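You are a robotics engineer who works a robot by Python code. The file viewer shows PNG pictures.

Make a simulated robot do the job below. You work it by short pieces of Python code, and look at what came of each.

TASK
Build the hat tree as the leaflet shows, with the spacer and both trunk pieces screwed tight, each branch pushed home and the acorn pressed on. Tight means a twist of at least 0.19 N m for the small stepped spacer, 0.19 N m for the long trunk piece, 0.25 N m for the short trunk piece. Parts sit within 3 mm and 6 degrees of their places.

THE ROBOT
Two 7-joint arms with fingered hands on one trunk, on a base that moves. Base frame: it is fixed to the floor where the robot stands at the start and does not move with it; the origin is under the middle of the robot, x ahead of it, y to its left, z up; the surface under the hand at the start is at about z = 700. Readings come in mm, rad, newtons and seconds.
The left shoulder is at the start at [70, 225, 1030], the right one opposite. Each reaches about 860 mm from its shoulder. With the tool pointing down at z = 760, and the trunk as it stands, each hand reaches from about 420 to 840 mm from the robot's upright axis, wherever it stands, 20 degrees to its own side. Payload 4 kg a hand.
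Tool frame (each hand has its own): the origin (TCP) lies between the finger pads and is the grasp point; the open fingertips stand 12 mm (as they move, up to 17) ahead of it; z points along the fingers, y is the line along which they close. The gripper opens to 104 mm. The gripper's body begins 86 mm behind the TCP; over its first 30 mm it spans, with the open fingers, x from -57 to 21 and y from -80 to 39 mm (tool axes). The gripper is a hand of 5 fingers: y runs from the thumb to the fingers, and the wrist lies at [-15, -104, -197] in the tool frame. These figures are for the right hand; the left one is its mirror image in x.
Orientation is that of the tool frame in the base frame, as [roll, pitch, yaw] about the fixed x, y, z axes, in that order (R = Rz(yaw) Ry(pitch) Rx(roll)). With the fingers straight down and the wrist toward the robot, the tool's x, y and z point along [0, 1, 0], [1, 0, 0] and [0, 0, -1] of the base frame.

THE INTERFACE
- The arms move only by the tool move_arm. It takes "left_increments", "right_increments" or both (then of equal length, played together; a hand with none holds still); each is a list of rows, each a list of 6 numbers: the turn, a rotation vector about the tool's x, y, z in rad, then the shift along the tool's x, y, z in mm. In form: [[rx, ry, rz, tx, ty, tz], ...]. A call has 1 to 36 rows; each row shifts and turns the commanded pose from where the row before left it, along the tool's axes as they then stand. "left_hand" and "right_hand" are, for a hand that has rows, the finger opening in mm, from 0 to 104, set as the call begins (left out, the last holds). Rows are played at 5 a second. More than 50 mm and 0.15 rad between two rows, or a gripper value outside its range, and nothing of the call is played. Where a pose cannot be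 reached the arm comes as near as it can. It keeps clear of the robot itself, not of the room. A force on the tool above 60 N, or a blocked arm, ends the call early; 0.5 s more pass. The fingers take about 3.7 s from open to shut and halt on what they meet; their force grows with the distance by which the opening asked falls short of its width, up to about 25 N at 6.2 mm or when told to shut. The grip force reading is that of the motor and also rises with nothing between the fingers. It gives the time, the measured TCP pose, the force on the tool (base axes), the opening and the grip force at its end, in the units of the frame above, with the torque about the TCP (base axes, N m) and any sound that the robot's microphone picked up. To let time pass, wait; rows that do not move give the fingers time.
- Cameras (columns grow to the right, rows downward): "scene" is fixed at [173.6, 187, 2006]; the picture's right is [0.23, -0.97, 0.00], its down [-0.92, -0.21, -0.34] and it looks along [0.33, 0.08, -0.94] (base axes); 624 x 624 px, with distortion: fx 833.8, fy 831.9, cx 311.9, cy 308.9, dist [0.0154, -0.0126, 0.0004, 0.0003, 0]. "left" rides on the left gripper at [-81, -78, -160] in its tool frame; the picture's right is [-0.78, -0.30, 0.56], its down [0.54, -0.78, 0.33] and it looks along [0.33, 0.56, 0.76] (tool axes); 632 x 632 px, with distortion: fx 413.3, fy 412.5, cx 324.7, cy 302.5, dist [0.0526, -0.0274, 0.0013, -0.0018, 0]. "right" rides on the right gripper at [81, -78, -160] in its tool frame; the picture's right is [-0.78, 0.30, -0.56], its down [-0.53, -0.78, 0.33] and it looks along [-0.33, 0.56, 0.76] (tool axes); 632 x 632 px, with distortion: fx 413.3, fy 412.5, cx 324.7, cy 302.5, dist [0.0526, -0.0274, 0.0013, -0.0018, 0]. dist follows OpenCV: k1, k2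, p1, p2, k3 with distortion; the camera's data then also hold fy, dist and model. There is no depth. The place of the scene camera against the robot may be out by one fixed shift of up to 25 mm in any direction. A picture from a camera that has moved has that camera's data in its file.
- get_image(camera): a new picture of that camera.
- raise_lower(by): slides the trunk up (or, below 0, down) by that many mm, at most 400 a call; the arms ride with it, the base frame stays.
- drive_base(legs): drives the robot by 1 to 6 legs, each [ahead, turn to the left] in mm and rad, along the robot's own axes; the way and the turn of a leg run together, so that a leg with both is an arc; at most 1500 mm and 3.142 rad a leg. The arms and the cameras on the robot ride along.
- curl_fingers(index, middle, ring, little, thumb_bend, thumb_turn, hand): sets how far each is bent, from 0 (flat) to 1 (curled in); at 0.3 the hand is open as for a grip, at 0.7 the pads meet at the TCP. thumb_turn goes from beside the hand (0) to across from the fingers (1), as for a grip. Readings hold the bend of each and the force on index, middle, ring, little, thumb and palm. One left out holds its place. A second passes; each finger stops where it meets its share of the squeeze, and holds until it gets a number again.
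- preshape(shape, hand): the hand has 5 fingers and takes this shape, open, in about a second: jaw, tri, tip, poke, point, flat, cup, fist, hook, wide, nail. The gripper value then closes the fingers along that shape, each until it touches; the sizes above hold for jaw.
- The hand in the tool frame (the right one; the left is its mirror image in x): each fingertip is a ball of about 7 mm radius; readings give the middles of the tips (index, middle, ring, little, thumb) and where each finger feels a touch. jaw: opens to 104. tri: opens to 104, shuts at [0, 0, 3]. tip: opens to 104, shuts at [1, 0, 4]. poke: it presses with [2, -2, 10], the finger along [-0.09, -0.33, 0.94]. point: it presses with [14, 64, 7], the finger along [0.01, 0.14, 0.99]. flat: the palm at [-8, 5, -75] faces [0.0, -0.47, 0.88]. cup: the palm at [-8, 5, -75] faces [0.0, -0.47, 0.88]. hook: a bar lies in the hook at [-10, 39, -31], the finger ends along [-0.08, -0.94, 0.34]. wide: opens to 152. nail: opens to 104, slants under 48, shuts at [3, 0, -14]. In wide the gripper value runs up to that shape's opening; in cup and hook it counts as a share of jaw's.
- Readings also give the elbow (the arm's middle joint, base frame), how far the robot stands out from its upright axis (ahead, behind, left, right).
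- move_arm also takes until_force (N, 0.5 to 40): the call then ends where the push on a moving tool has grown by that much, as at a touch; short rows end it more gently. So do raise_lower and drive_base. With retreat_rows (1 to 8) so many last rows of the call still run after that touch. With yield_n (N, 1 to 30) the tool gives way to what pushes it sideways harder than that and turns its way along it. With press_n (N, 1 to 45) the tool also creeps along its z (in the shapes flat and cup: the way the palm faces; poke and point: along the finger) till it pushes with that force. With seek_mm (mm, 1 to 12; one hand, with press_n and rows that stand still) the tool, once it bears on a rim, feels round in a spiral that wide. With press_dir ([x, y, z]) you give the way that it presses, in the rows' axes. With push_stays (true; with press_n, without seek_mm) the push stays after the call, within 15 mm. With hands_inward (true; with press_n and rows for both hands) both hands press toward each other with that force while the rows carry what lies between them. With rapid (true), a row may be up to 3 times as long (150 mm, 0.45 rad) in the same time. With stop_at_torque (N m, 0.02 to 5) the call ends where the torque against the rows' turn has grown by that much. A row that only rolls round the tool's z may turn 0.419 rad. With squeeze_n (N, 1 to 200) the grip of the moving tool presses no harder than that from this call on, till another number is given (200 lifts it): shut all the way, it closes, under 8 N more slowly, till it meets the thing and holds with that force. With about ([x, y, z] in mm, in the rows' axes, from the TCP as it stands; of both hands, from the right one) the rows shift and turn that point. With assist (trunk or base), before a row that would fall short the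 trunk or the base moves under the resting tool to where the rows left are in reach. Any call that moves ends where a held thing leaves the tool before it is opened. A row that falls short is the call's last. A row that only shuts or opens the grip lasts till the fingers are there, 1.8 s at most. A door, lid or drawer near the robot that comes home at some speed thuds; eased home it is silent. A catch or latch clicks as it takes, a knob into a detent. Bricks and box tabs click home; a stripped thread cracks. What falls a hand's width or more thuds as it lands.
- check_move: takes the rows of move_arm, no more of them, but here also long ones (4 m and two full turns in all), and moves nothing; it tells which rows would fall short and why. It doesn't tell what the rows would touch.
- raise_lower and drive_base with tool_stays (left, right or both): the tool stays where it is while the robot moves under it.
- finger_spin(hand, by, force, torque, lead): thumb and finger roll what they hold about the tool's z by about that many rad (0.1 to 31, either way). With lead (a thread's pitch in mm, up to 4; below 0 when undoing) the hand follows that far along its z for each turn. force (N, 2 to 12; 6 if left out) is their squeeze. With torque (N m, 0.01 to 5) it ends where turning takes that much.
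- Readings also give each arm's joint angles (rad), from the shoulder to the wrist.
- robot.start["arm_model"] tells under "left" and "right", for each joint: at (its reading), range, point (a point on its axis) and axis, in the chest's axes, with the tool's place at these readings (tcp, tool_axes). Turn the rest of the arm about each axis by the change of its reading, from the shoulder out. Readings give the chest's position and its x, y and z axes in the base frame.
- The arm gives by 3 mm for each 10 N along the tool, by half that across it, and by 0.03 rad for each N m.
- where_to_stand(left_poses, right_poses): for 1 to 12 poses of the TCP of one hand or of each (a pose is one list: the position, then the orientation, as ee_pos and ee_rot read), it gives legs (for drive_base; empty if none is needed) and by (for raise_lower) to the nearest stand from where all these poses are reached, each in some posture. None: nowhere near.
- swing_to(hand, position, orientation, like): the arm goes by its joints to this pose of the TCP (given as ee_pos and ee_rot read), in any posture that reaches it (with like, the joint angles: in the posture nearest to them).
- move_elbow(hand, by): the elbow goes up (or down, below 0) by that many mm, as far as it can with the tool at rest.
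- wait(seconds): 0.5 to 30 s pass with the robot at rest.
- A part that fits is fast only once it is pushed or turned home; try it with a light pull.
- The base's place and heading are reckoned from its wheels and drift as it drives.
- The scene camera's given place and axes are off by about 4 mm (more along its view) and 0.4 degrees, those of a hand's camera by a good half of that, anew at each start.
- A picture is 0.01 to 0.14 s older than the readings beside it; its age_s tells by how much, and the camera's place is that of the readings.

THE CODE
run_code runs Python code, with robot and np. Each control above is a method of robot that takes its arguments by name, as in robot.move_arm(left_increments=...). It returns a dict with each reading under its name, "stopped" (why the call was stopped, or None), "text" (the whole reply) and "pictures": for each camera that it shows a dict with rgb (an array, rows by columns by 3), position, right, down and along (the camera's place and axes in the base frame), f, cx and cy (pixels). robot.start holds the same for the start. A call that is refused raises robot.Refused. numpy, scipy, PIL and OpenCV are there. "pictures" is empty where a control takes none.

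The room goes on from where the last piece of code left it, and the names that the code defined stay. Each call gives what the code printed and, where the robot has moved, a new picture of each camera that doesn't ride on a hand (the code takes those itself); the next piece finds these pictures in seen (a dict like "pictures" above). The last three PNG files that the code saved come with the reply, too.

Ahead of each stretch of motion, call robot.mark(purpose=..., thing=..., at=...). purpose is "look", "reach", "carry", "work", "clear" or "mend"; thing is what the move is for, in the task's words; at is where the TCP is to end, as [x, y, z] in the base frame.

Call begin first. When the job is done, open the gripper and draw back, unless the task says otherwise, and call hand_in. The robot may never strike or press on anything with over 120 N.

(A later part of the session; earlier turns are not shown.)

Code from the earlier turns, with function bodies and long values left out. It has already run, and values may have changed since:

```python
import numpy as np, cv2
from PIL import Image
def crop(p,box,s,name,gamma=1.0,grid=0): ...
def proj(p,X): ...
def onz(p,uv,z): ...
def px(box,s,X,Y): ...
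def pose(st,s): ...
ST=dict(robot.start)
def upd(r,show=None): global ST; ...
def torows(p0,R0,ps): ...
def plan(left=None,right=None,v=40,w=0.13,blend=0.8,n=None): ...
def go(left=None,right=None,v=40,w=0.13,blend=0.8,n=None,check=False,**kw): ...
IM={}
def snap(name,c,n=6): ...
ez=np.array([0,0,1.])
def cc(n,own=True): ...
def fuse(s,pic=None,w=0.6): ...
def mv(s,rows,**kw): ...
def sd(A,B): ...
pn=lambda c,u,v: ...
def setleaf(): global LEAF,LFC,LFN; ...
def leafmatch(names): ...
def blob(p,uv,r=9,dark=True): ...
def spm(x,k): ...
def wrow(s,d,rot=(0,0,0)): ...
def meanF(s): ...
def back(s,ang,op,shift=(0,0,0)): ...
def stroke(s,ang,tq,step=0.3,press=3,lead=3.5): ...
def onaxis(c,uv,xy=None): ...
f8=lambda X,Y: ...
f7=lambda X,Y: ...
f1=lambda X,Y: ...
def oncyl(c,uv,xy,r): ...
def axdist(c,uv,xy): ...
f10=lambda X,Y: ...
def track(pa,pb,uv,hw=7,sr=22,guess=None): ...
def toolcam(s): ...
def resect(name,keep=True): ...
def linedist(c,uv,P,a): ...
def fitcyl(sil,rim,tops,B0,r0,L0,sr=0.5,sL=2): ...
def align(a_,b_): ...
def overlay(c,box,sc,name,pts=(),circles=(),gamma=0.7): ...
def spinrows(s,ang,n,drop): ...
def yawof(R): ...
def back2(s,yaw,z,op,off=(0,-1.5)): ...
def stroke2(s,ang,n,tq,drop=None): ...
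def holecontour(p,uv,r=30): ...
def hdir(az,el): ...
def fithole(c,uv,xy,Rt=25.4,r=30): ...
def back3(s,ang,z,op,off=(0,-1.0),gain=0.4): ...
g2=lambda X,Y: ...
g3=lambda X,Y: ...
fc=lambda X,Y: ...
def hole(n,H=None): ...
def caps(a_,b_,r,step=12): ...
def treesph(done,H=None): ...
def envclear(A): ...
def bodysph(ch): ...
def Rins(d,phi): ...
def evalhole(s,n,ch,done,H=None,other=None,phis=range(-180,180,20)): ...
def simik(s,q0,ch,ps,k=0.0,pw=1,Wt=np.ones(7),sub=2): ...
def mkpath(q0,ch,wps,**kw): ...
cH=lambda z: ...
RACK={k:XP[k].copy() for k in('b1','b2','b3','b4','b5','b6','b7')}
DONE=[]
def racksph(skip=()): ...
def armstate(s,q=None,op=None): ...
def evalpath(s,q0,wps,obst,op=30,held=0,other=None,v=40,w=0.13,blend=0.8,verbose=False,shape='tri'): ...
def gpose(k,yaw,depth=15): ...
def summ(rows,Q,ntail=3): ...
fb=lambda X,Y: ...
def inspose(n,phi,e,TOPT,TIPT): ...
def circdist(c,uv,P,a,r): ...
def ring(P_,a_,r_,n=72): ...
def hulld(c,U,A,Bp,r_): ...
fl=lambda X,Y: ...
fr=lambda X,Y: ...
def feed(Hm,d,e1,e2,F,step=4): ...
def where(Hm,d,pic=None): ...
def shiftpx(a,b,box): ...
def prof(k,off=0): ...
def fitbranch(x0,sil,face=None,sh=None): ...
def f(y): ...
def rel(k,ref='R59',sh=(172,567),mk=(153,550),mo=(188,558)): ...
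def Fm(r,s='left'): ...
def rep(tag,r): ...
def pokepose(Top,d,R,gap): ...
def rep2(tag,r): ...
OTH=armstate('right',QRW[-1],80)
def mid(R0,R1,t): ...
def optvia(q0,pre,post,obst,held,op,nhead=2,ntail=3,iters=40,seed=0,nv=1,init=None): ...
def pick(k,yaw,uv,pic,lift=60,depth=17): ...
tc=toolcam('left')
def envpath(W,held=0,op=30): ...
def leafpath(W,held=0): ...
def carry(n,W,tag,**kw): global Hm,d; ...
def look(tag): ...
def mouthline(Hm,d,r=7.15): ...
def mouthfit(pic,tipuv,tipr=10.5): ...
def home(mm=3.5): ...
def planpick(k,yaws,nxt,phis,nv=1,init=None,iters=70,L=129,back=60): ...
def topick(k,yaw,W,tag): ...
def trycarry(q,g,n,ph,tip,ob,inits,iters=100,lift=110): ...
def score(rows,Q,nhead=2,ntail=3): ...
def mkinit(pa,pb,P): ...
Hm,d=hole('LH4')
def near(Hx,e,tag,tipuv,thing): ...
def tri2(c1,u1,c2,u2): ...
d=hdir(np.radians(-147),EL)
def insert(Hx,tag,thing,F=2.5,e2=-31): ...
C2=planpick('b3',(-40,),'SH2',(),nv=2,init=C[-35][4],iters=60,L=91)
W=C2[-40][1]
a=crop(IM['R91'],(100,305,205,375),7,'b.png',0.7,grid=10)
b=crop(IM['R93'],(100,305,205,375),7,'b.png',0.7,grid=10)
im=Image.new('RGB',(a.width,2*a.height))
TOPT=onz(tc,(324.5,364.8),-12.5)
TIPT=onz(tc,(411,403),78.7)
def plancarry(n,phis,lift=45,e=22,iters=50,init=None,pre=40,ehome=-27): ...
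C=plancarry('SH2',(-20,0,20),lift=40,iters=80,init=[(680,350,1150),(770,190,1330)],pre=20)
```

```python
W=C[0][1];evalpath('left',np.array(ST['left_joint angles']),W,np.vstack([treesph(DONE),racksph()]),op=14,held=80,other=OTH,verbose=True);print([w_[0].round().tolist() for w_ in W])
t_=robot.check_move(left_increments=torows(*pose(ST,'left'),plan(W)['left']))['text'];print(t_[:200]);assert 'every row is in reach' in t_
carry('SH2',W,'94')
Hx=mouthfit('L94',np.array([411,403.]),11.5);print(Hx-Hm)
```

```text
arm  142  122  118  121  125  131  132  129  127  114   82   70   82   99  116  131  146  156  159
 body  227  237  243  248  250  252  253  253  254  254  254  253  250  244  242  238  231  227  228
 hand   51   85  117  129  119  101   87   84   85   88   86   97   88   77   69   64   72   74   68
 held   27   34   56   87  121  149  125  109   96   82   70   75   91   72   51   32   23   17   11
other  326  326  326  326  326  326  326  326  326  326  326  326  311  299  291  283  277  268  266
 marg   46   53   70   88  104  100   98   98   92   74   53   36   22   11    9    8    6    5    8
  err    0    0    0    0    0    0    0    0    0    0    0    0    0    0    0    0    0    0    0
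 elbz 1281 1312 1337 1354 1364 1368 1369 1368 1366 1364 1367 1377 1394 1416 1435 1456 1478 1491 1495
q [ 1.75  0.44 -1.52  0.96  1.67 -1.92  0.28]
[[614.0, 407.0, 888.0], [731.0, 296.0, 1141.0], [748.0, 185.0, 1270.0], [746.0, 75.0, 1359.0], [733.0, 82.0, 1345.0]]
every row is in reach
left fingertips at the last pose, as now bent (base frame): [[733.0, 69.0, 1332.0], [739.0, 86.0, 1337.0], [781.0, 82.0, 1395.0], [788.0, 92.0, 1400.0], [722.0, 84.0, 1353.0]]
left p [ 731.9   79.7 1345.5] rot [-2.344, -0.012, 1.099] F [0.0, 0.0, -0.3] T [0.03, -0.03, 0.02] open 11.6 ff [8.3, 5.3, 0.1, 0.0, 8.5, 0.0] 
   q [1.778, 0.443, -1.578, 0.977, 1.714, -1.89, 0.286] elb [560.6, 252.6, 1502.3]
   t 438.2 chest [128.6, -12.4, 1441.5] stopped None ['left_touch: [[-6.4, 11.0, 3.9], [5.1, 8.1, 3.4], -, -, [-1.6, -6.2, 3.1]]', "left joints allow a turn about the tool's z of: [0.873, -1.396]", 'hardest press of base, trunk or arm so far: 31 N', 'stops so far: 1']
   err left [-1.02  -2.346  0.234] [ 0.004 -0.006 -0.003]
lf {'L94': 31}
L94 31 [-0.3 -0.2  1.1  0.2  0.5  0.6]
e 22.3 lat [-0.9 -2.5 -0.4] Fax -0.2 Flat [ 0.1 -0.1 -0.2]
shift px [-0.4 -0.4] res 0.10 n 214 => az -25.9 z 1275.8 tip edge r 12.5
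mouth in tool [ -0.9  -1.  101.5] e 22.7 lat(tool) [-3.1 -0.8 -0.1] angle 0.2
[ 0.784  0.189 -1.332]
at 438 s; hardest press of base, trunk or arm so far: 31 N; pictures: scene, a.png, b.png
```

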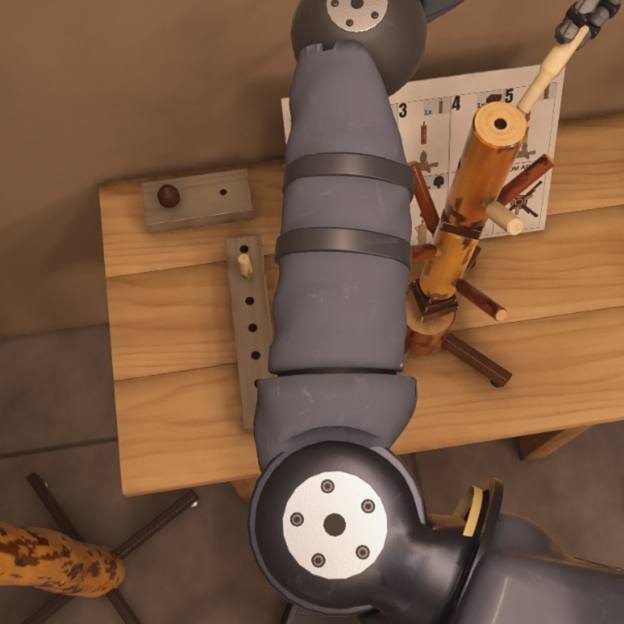

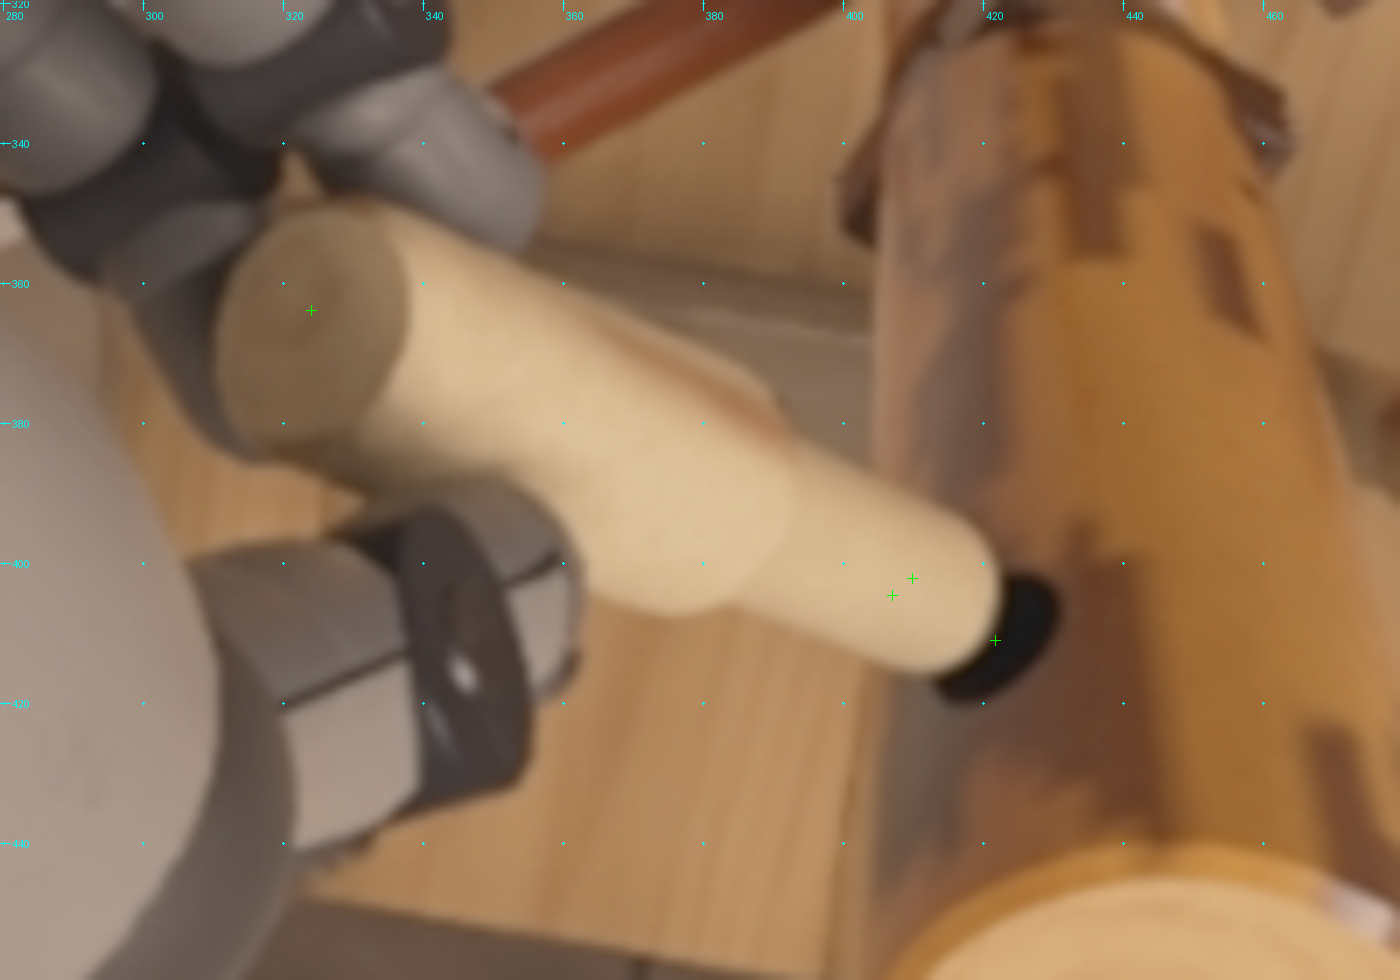

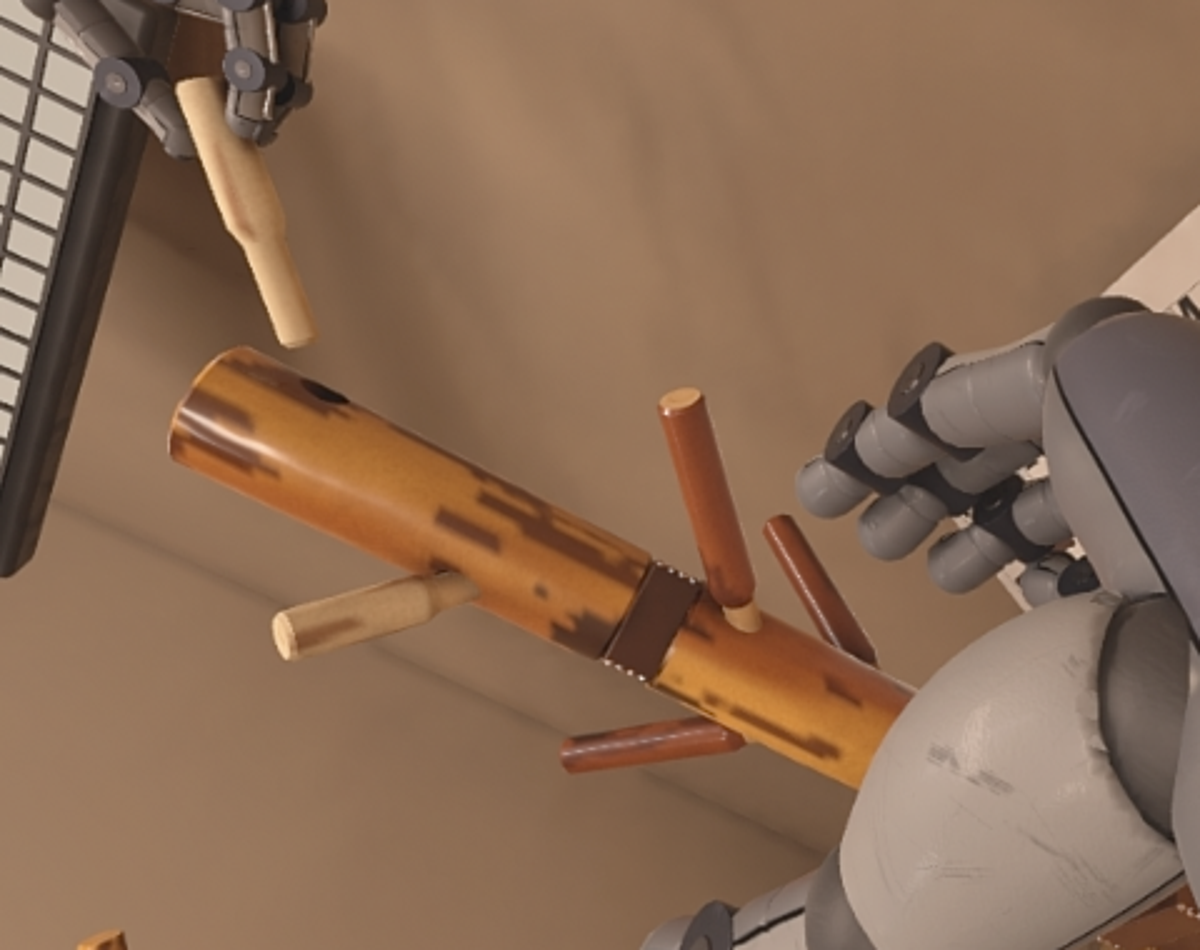

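```python
TOPT=onz(tc,(324.3,366.2),-12.5);TIPT=onz(tc,(411.7,404.3),78.7);print(TOPT,TIPT)
cL=cc('L94');cR=resect('R94');p,R=fuse('left',IM['L94'])
for nm,u1,u2 in (('tip',(411.7,404.3),px((0,100),2.5,297,338)),('top',(324.3,366.2),px((0,100),2.5,199,84))):
    X,e_=tri2(cL,u1,cR,u2);print(nm,(R.T@(X-p)).round(1),round(e_,1))
Hx=near(Hx,14,'95',(411.7,404.3),'short branch')
p,R=pose(ST,'left');lat=np.linalg.norm(np.cross(p+R@TIPT-Hx,d));print(lat)
if lat<3:
    r=insert(Hx,'96','short branch',F=2.5)
    if where(Hm,d,IM['L96'])<-23: home(2.2);snap('L97','left',4);snap('R97','right',4);where(Hm,d,IM['L97']);print(track(IM['R94'],IM['R97'],(72,275),8,8))
```

```text
[ -2.684   2.751 -12.5  ] [-3.871 -1.7   78.7  ]
lf {'R94': 7}
R94 7 [-0.2 -0.5 -0.  -0.7  0.6 -0.3]
tip [-4.  -2.4 78.5] 0.6
top [ -3.3   1.2 -13. ] 1.2
lf {'L95': 31}
L95 31 [-0.5 -0.7  0.5  0.2  2.9 -0.4]
e 13.2 lat [ 0.9  1.3 -0.3] Fax 0.5 Flat [ 0.2  0.2 -0.1]
shift px [-0.4  0.4] res 0.11 n 210 => az -25.8 z 1276.7 tip edge r 8.9
mouth in tool [-4.2 -2.  91.9] e 13.2 lat(tool) [ 0.2 -0.4 -0. ] angle 0.2
0.4789422555898972
left p [ 717.    89.9 1327.4] rot [-2.346, -0.009, 1.103] F [1.9, -1.3, 1.0] T [0.01, -0.01, -0.04] open 9.6 ff [8.4, 3.2, 0.0, 0.0, 9.3, 0.0] 
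   q [1.747, 0.52, -1.569, 1.112, 1.71, -1.864, 0.344] elb [556.1, 278.2, 1495.4]
   t 441.1 chest [128.3, -12.2, 1441.5] stopped stopped in row 7 (left hand): the force on the tool changed by as much as was asked; the commanded pose now lies on the row's line, as far along as the tool got ['left_touch: [[-7.4, 11.0, 4.1], [4.4, 8.2, 2.3], -, -, [-1.8, -6.3, 2.6]]', "left joints allow a turn about the tool's z of: [1.047, -1.396]", 'hardest press of base, trunk or arm so far: 31 N', 'stops so far: 1', "stopped in row 7 (left hand): the force on the tool changed by as much as was asked; the commanded pose now lies on the row's line, as far along as the tool got"]
lf {'L96': 30}
L96 30 [-1.1  0.   0.3  1.1  1.6  0.9]
e -1.6 lat [ 0.9 -0.8 -1.3] Fax 2.4 Flat [ 0.3 -0.5 -0.6]
e -1.4 lat [ 1.  -0.8 -1.4] Fax 2.4 Flat [ 0.3 -0.5 -0.6]
at 441 s; hardest press of base, trunk or arm so far: 31 N; pictures: scene, a.png, b.png
```

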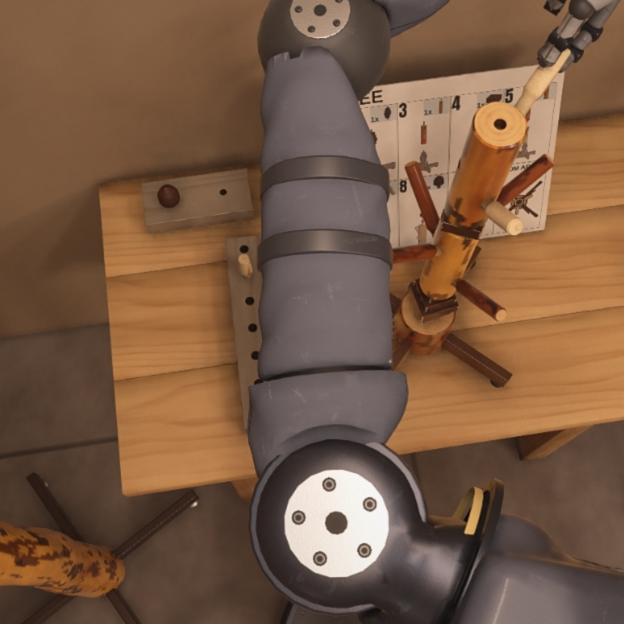

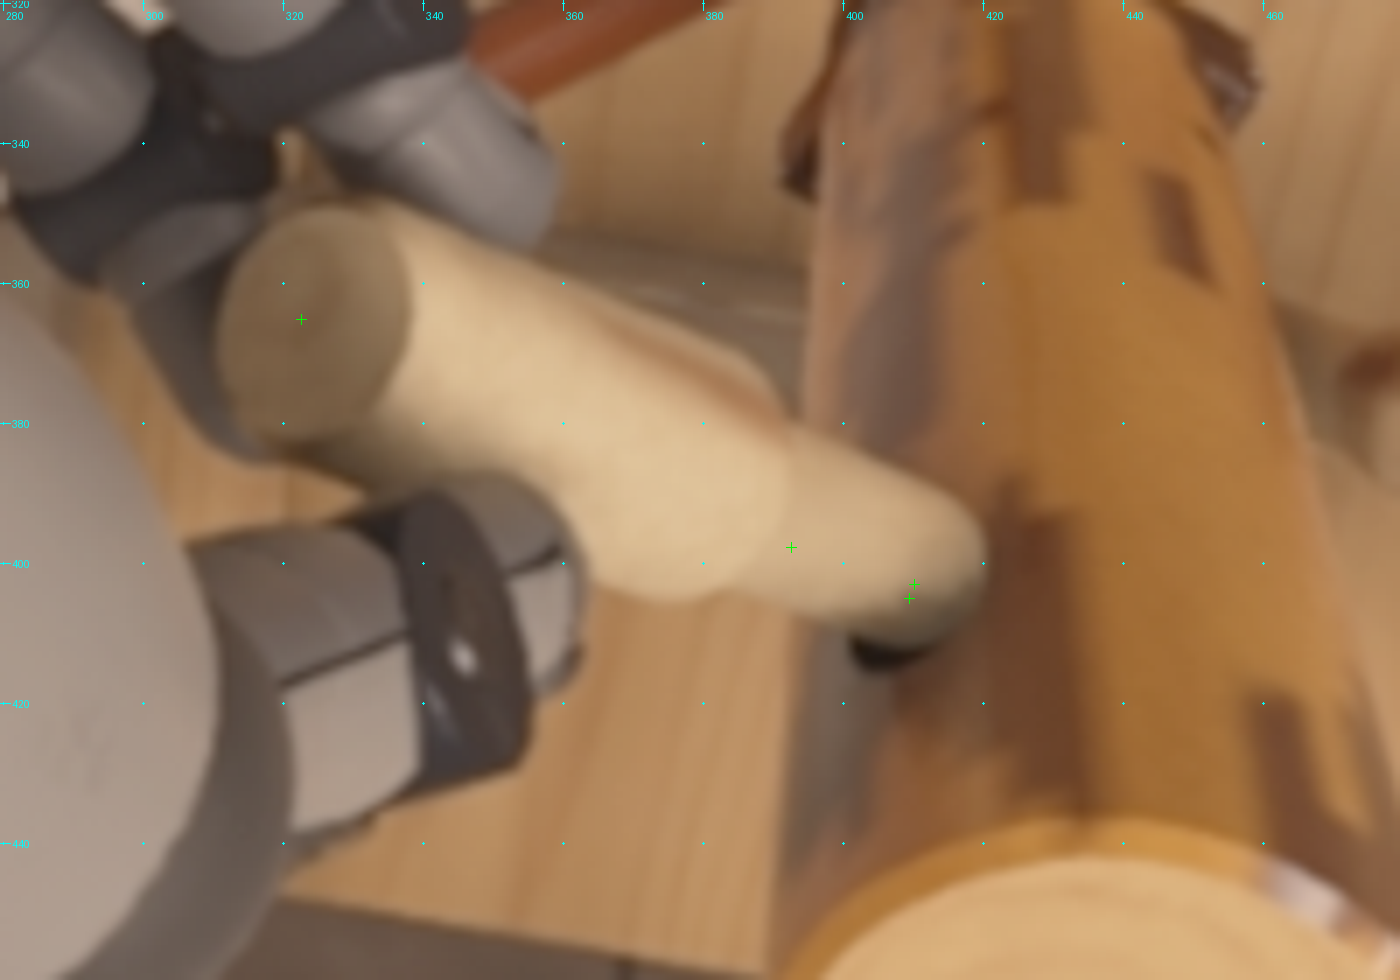

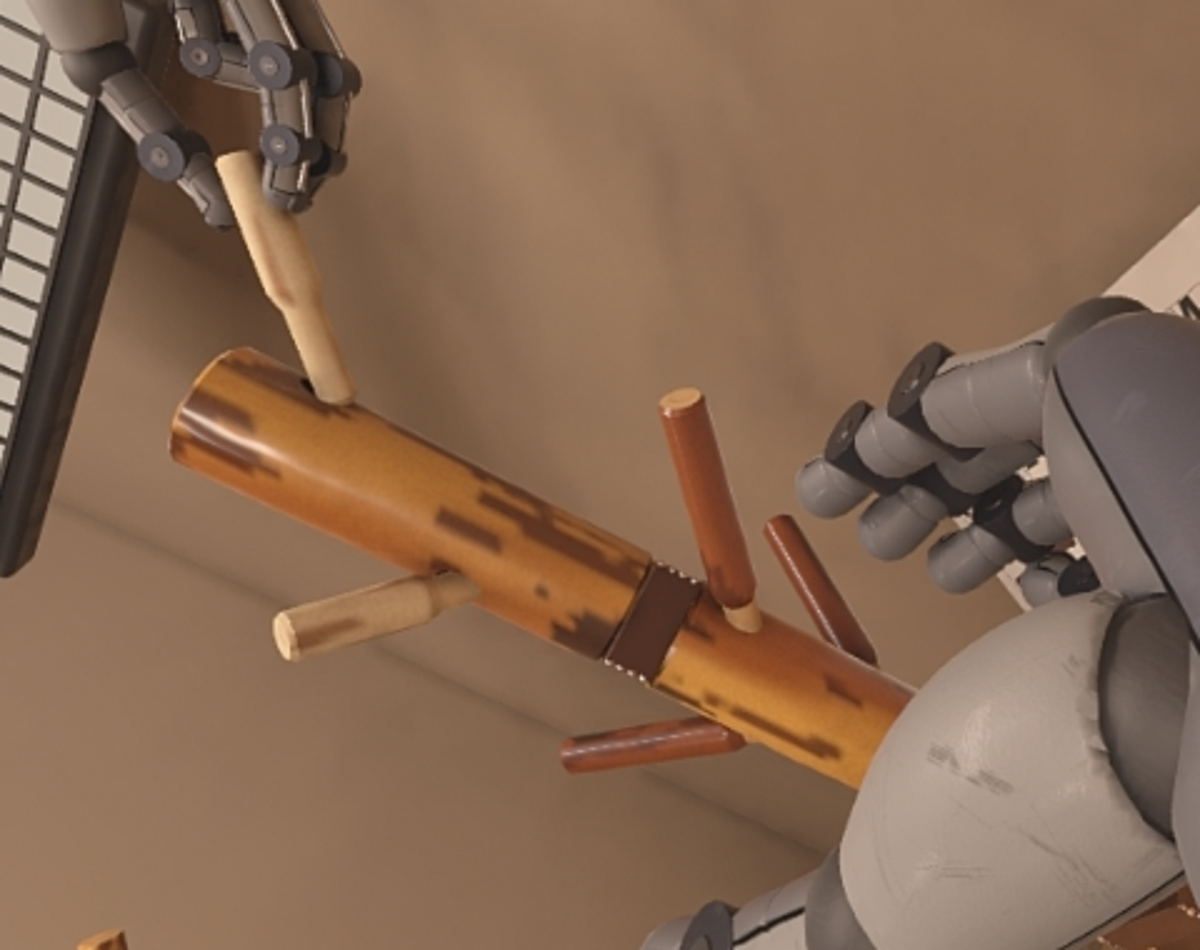

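```python
a=crop(IM['R95'],(105,225,155,275),12,'b.png',0.7,grid=5);b=crop(IM['R96'],(105,225,155,275),12,'b.png',0.7,grid=5)
c_=crop(IM['L95'],(385,378,435,428),12,'b.png',0.7,grid=5);e_=crop(IM['L96'],(385,378,435,428),12,'b.png',0.7,grid=5)
im=Image.new('RGB',(1200,1200));im.paste(a,(0,0));im.paste(b,(600,0));im.paste(c_,(0,600));im.paste(e_,(600,600));im.save('b.png')
upv=ez-d*d[2];upv/=np.linalg.norm(upv);sv=np.cross(ez,d);sv/=np.linalg.norm(sv)
for c in (cc('L96'),cc('R96')): print([(proj(c,Hm+v_)-proj(c,Hm)).round(2) for v_ in (d,upv,sv)])
```

```text
[array([-0.72, -0.31]), array([0.64, 1.52]), array([-1.39,  0.74])]
[array([-0.35, -0.99]), array([-1.02,  0.2 ]), array([ 0.41, -0.2 ])]
at 441 s; hardest press of base, trunk or arm so far: 31 N; pictures: b.png
```

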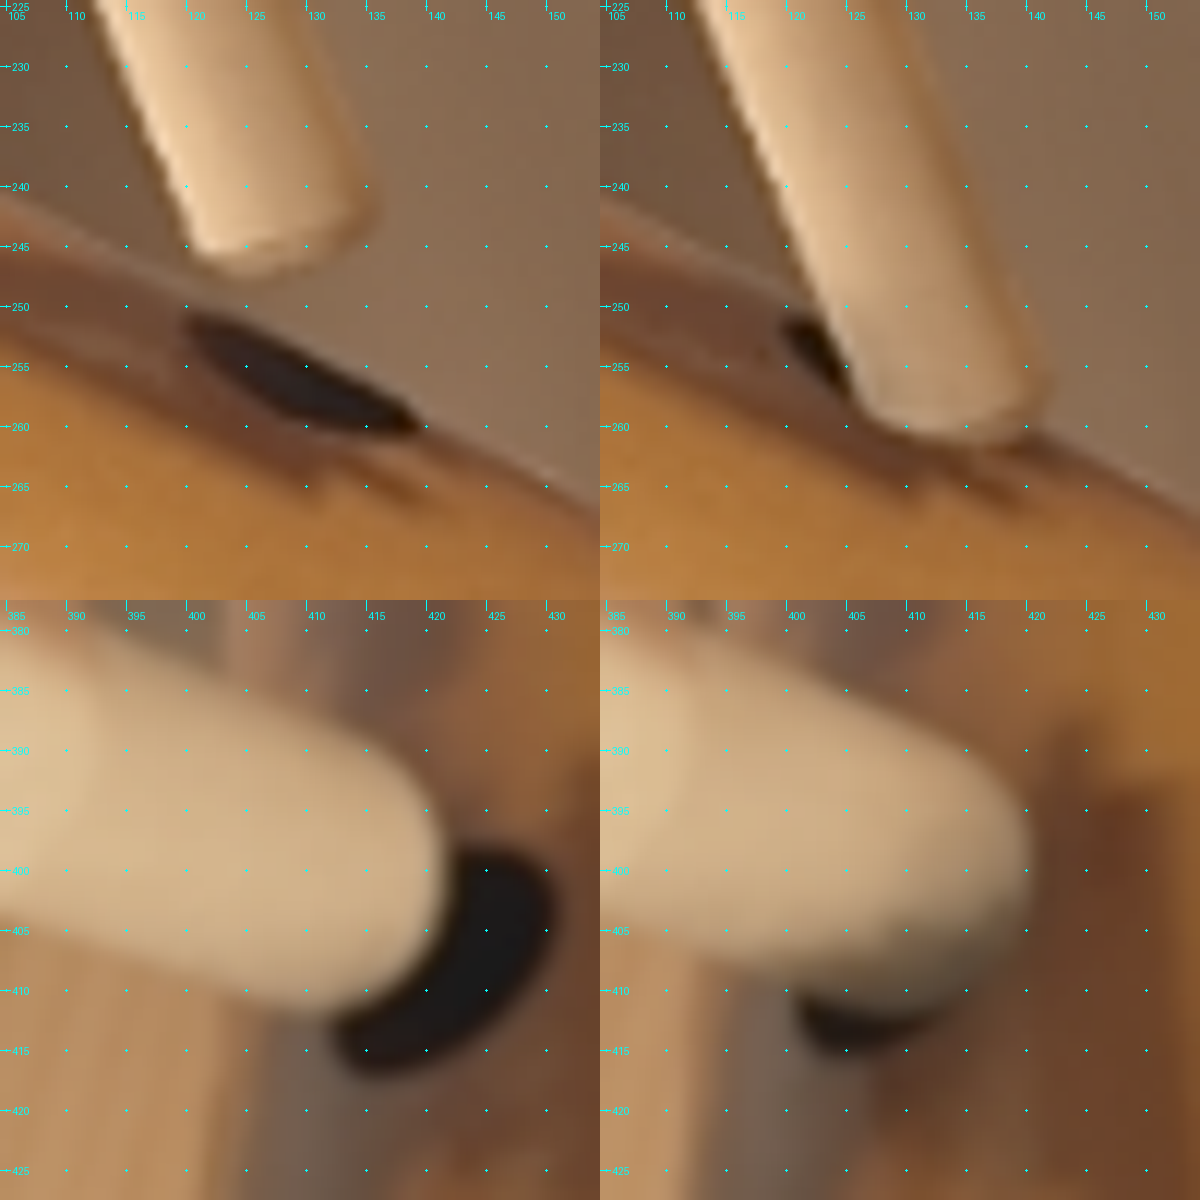

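```python
TOPT=onz(tc,(324.5,366),-12.5);TIPT=onz(tc,(410.5,400.9),78.7)
p,R=pose(ST,'left');a_=R@(TOPT-TIPT);a_/=np.linalg.norm(a_);Rg=align(a_,d)@R;t0_=p+R@TIPT;t1_=t0_+upv*3.1+sv*0.8
robot.mark(purpose='mend',thing='short branch',at=[float(v) for v in t1_+d*2.5-Rg@TIPT])
upd(robot.move_arm(left_increments=torows(p,R,[(t0_+d*2.5+upv*1-R@TIPT,R),(t1_+d*2.5-Rg@TIPT,Rg)])))
robot.mark(purpose='work',thing='short branch',at=[float(v) for v in t1_-d*26-Rg@TIPT])
r=mv('left',[wrow('left',-d*3)]*11,until_force=2.5);look('98')
if where(Hm,d,IM['L98'])<-23: home(2.2);snap('L99','left',4);snap('R99','right',4);where(Hm,d,IM['L99']);print(track(IM['R94'],IM['R99'],(72,275),8,8))
```

```text
left p [ 702.2   99.3 1312.8] rot [-2.32, -0.012, 1.093] F [1.6, 0.1, 0.7] T [-0.04, -0.05, 0.01] open 8.4 ff [10.4, 3.2, 0.0, 0.0, 11.7, 0.0] 
   q [1.74, 0.569, -1.6, 1.204, 1.737, -1.847, 0.377] elb [552.5, 295.9, 1488.0]
   t 444.7 chest [127.4, -13.7, 1439.7] stopped stopped in row 11 (left hand): the force on the tool changed by as much as was asked; the commanded pose now lies on the row's line, as far along as the tool got ['left_touch: [[-7.0, 10.7, 4.2], [3.2, 6.9, 4.4], -, -, [-1.3, -6.1, 2.6]]', "left joints allow a turn about the tool's z of: [1.047, -1.396]", 'hardest press of base, trunk or arm so far: 31 N', 'stops so far: 1', "stopped in row 11 (left hand): the force on the tool changed by as much as was asked; the commanded pose now lies on the row's line, as far along as the tool got"]
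lf {'L98': 31}
L98 31 [-0.9 -0.8  0.3 -0.1  2.  -0.4]
e -25.5 lat [ 1.3  1.8 -0.4] Fax 1.5 Flat [ 0.6  0.6 -0.3]
e -25.5 lat [ 1.3  1.8 -0.4] Fax 1.5 Flat [ 0.6  0.6 -0.3]
F (4.8, array([-0.,  0.,  0.])) moved -1.6 [10.6, 3.4, 0.1, 0.1, 12.1, 0.0] []
e -26.6 lat [ 0.9  0.3 -0.8] Fax 4.5 Flat [0.2 1.4 0.5]
(array([ 71.349, 275.765]), np.float32(0.92898655))
at 446 s; hardest press of base, trunk or arm so far: 31 N; pictures: scene, a.png, b.png
```

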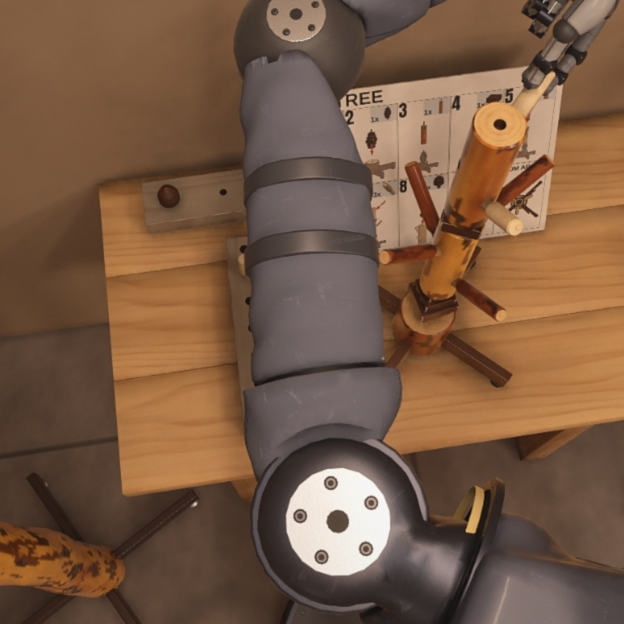

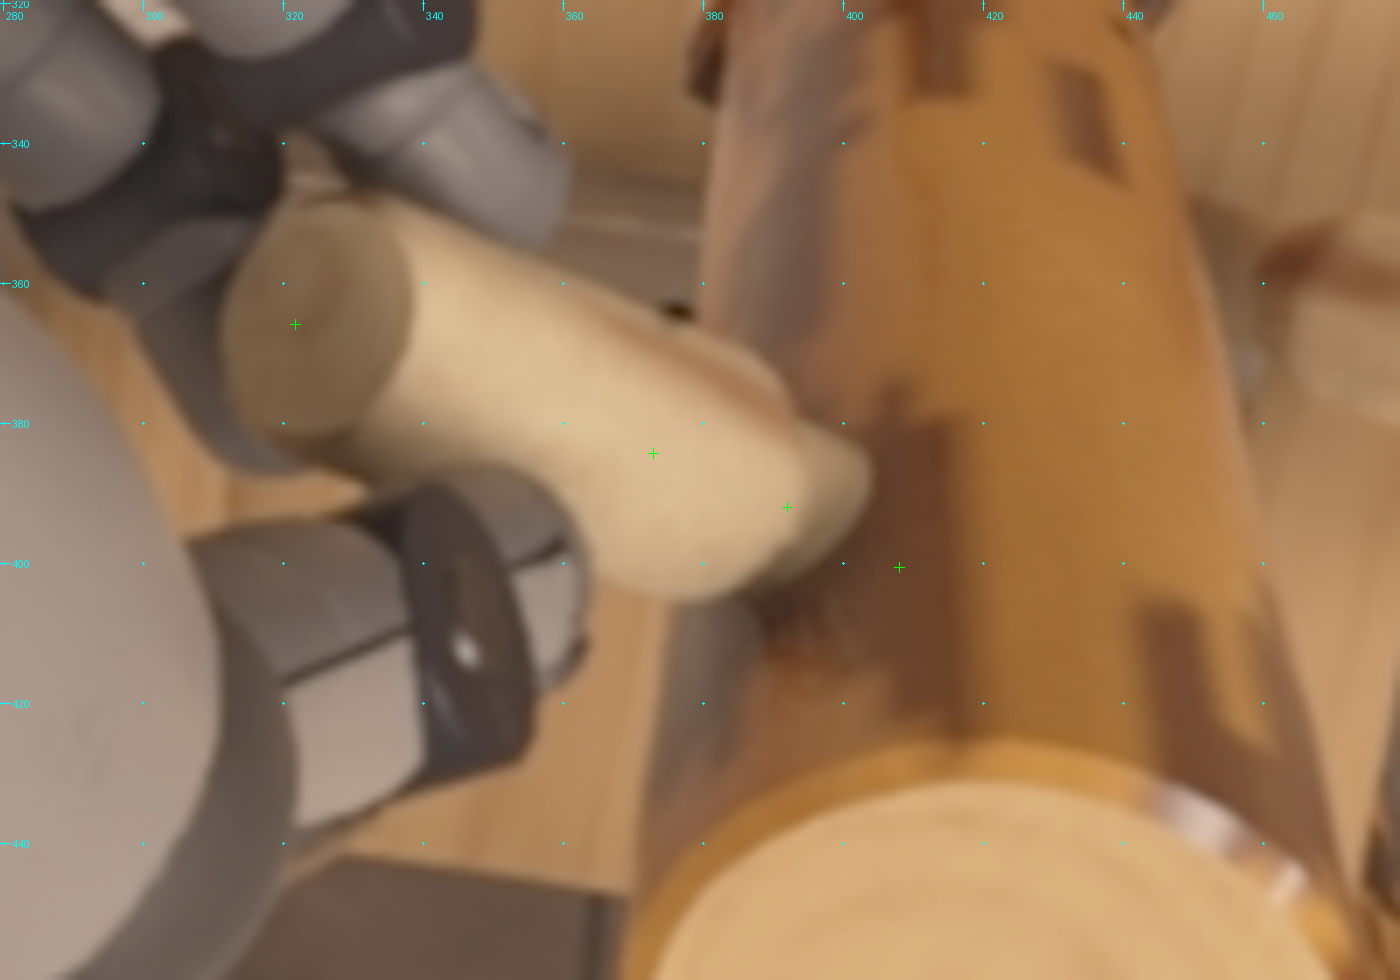

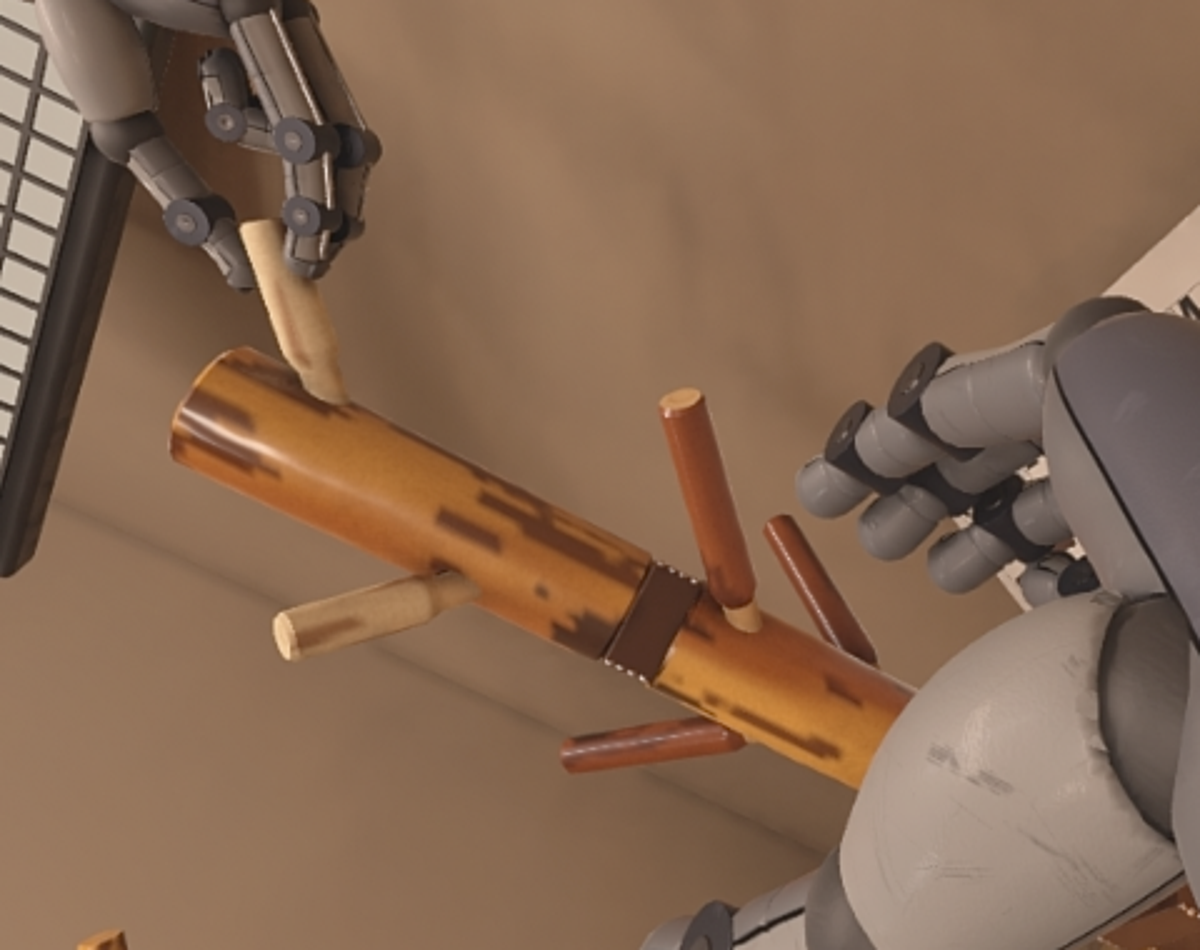

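```python
DONE.append('SH2')
p,R=pose(ST,'left')
ini=mkinit(p+d*45,gpose('b2',0,17)[0]+[0,0,75],[(770,190,1300),(720,340,1120)])
C=planpick('b2',(20,40),'SH3',(40,60,80,100),nv=2,init=ini,iters=120,L=91,back=48)
```

```text
b2 20 25.1 n20 arm98 body229 hand6 held6 oth251 marg27 err0 j6[-1.85 -0.42] dq0.25 [7, 18, 22, 42, 65, 85, 100, 74, 57, 59, 63, 69, 81, 89, 82, 73, 79, 96, 119, 127]
   down [ 168.  214.  134.  134.  999.   89.    0. 1245.] [ 0.46  0.9  -1.43  0.92 -0.1  -0.34  2.04]
       40 23.2 n19 arm113 body219 hand19 held76 oth318 marg31 err0 j6[-1.21 -0.37] dq0.19 [ 1.08  1.53 -1.02  2.2   1.44 -1.14  2.  ]
       60 23.1 n19 arm94 body219 hand21 held75 oth319 marg26 err0 j6[-0.86 -0.37] dq0.19 [ 0.98  1.64 -1.05  2.25  1.36 -0.8   1.73]
       80 25.3 n19 arm78 body219 hand24 held75 oth320 marg27 err0 j6[-0.55 -0.37] dq0.29 [ 0.84  1.73 -1.04  2.24  1.4  -0.44  1.36]
       100 36.4 n19 arm80 body219 hand21 held75 oth318 marg34 err0 j6[-0.51 -0.11] dq0.62 [ 1.01  1.73 -1.3   2.17  2.02 -0.22  0.39]
b2 40 24.8 n20 arm97 body229 hand6 held6 oth251 marg23 err0 j6[-1.85 -0.67] dq0.17 [7, 17, 23, 48, 68, 87, 77, 70, 75, 89, 93, 93, 94, 65, 46, 43, 59, 85, 104, 109]
   down [ 137.  217.  119.  119.  999.   81.    1. 1250.] [ 0.59  0.87 -1.64  0.95  0.2  -0.58  2.19]
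       40 22.8 n19 arm109 body221 hand19 held86 oth318 marg31 err0 j6[-1.21 -0.62] dq0.19 [ 1.13  1.53 -1.07  2.2   1.44 -1.14  2.  ]
       60 23.5 n19 arm94 body221 hand21 held82 oth319 marg26 err0 j6[-0.87 -0.62] dq0.19 [ 1.04  1.64 -1.1   2.25  1.36 -0.81  1.72]
       80 24.8 n19 arm78 body221 hand24 held78 oth320 marg27 err0 j6[-0.79 -0.45] dq0.27 [ 0.91  1.72 -1.1   2.24  1.4  -0.45  1.35]
       100 36.7 n19 arm79 body221 hand21 held74 oth318 marg34 err0 j6[-0.79 -0.10] dq0.62 [ 1.03  1.73 -1.31  2.17  2.01 -0.22  0.39]
at 446 s; hardest press of base, trunk or arm so far: 31 N; pictures: none, as the robot has not moved
```

```python
W=C[40][1]
t_=robot.check_move(left_increments=torows(*pose(ST,'left'),plan(W)['left']))['text'];print(t_[:100]);assert 'every row is in reach' in t_
topick('b2',40,W,'100')
```

```text
every row is in reach
left fingertips at the last pose, as now bent (base frame): [[670.0, 424.0, 82
[183, 164, 150, 136, 118, 107, 99, 92, 81, 69, 62, 71, 70, 67, 65, 64, 62, 59, 66, 61]
left p [654.8 420.8 820.7] rot [-3.137, -0.005, 2.272] F [0.4, -0.6, 0.0] T [-0.01, 0.0, -0.02] open 38.4 ff [0.0, 0.0, 0.0, 0.0, 0.0, 0.0] 
   q [0.738, 0.977, -1.827, 1.154, 0.248, -0.658, 2.246] elb [423.3, 425.8, 1287.8]
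   t 453.2 chest [128.2, -12.9, 1439.5] stopped None ["left joints allow a turn about the tool's z of: [0.698, -1.396]", 'hardest press of base, trunk or arm so far: 31 N', 'stops so far: 1']
   err left [-3.006  2.953 -2.3  ] [0.001 0.007 0.003]
lf {'L100': 1}
L100 1 [ 0.3  0.9  0.5  0.7 -0.7  0.3]
at 453 s; hardest press of base, trunk or arm so far: 31 N; pictures: scene, a.png, b.png
```

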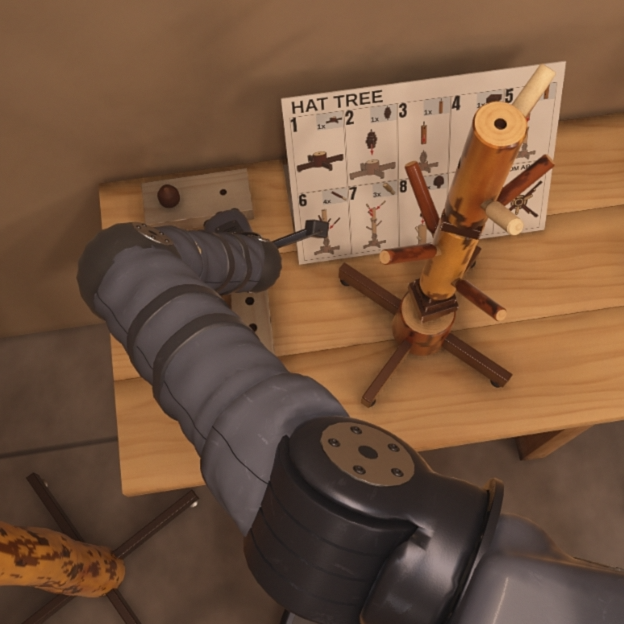

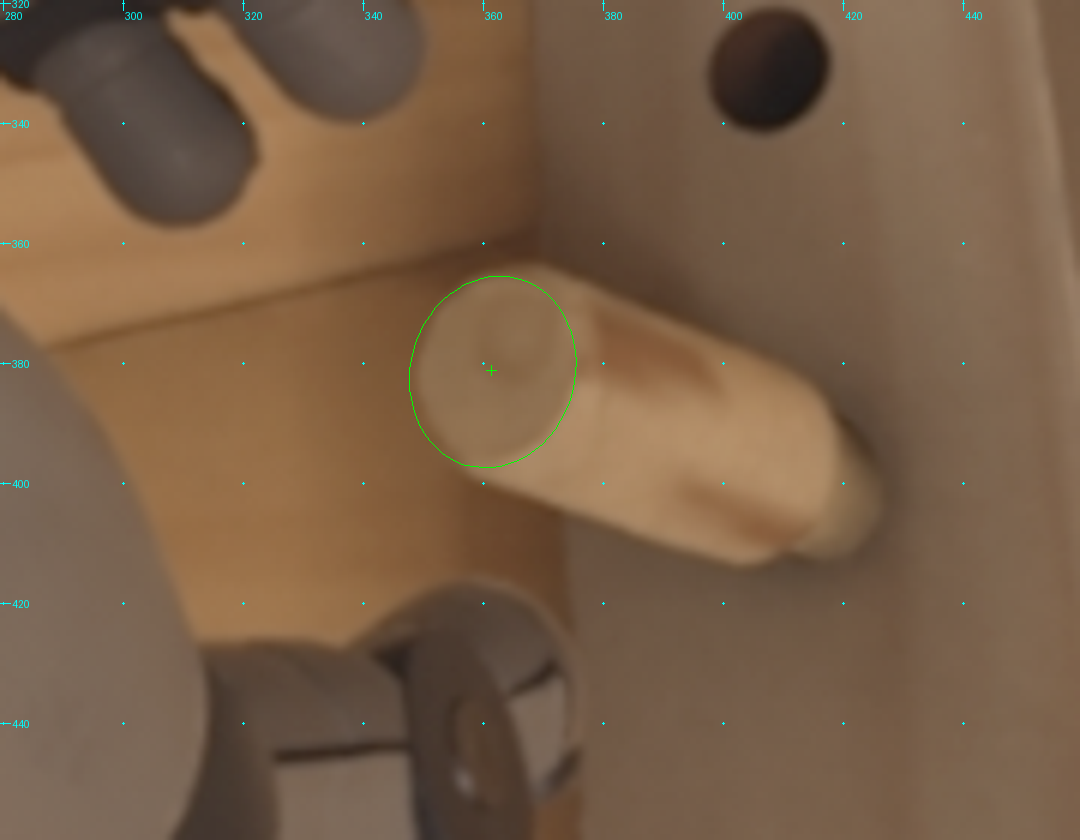

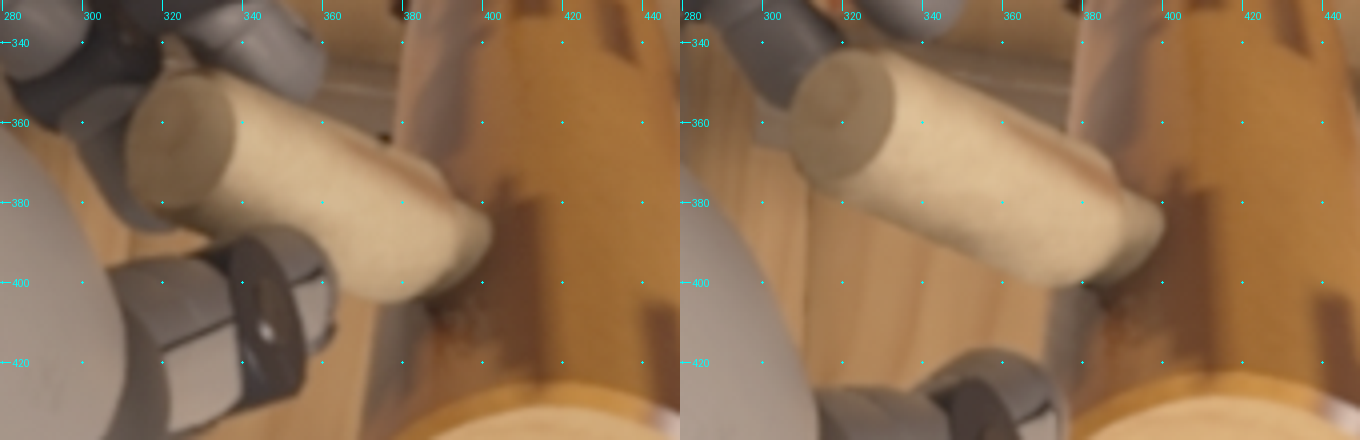

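```python
u0=proj(tc,np.array([0,0.3,20.]));print(u0)
pick('b2',40,tuple(u0+0.75*(np.array([361.8,380.6])-u0)),'L100',lift=60,depth=14)
```

```text
[357.35  386.826]
top [657.3 418.1 802. ] [-0.5  0.2  0. ]
in tool [-3.4  0.8 18.2]
left p [656.8 417.4 789.6] rot [-3.14, -0.007, 2.272] F [0.4, 0.2, -0.2] T [-0.02, -0.02, -0.01] open 11.7 ff [7.0, 5.5, 0.0, 0.0, 11.7, 0.0] 
   q [0.679, 0.871, -1.805, 0.983, 0.236, -0.593, 2.269] elb [426.9, 398.0, 1264.9]
   t 455.7 chest [128.5, -12.9, 1439.5] stopped None ['left_mean force: [-0.15, -0.11, -0.14]', 'left_touch: [[-5.6, 7.2, 4.4], [5.6, 7.7, 3.9], -, -, [-0.5, -8.2, 2.3]]', 'right_mean force: [-0.16, 0.17, 0.07]', "left joints allow a turn about the tool's z of: [0.524, -1.047]", 'hardest press of base, trunk or arm so far: 31 N', 'stops so far: 1']
[[-9.2, 11.0, 4.4], [7.9, 11.2, 4.7], [24.6, -6.2, -61.0], [36.3, -7.8, -67.3], [-0.8, -14.4, 1.5]]
left p [657.8 418.3 847.2] rot [-3.14, -0.007, 2.272] F [0.0, 0.3, 0.1] T [-0.02, 0.02, 0.0] open 11.3 ff [7.2, 5.6, 0.0, 0.1, 12.0, 0.1] 
   q [0.787, 1.042, -1.824, 1.262, 0.279, -0.709, 2.196] elb [420.2, 438.1, 1307.8]
   t 457.1 chest [128.2, -12.9, 1439.9] stopped None ['left_touch: [[-6.4, 6.3, 4.1], [6.9, 8.2, 3.9], -, -, [-0.4, -7.8, 2.0]]', "left joints allow a turn about the tool's z of: [0.873, -1.571]", 'hardest press of base, trunk or arm so far: 31 N', 'stops so far: 1']
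[[-9.2, 11.0, 4.4], [7.9, 11.2, 4.7], [25.0, -5.1, -64.3], [37.8, -4.6, -70.3], [-0.1, -13.2, 1.7]]
at 457 s; hardest press of base, trunk or arm so far: 31 N; pictures: scene, a.png
```

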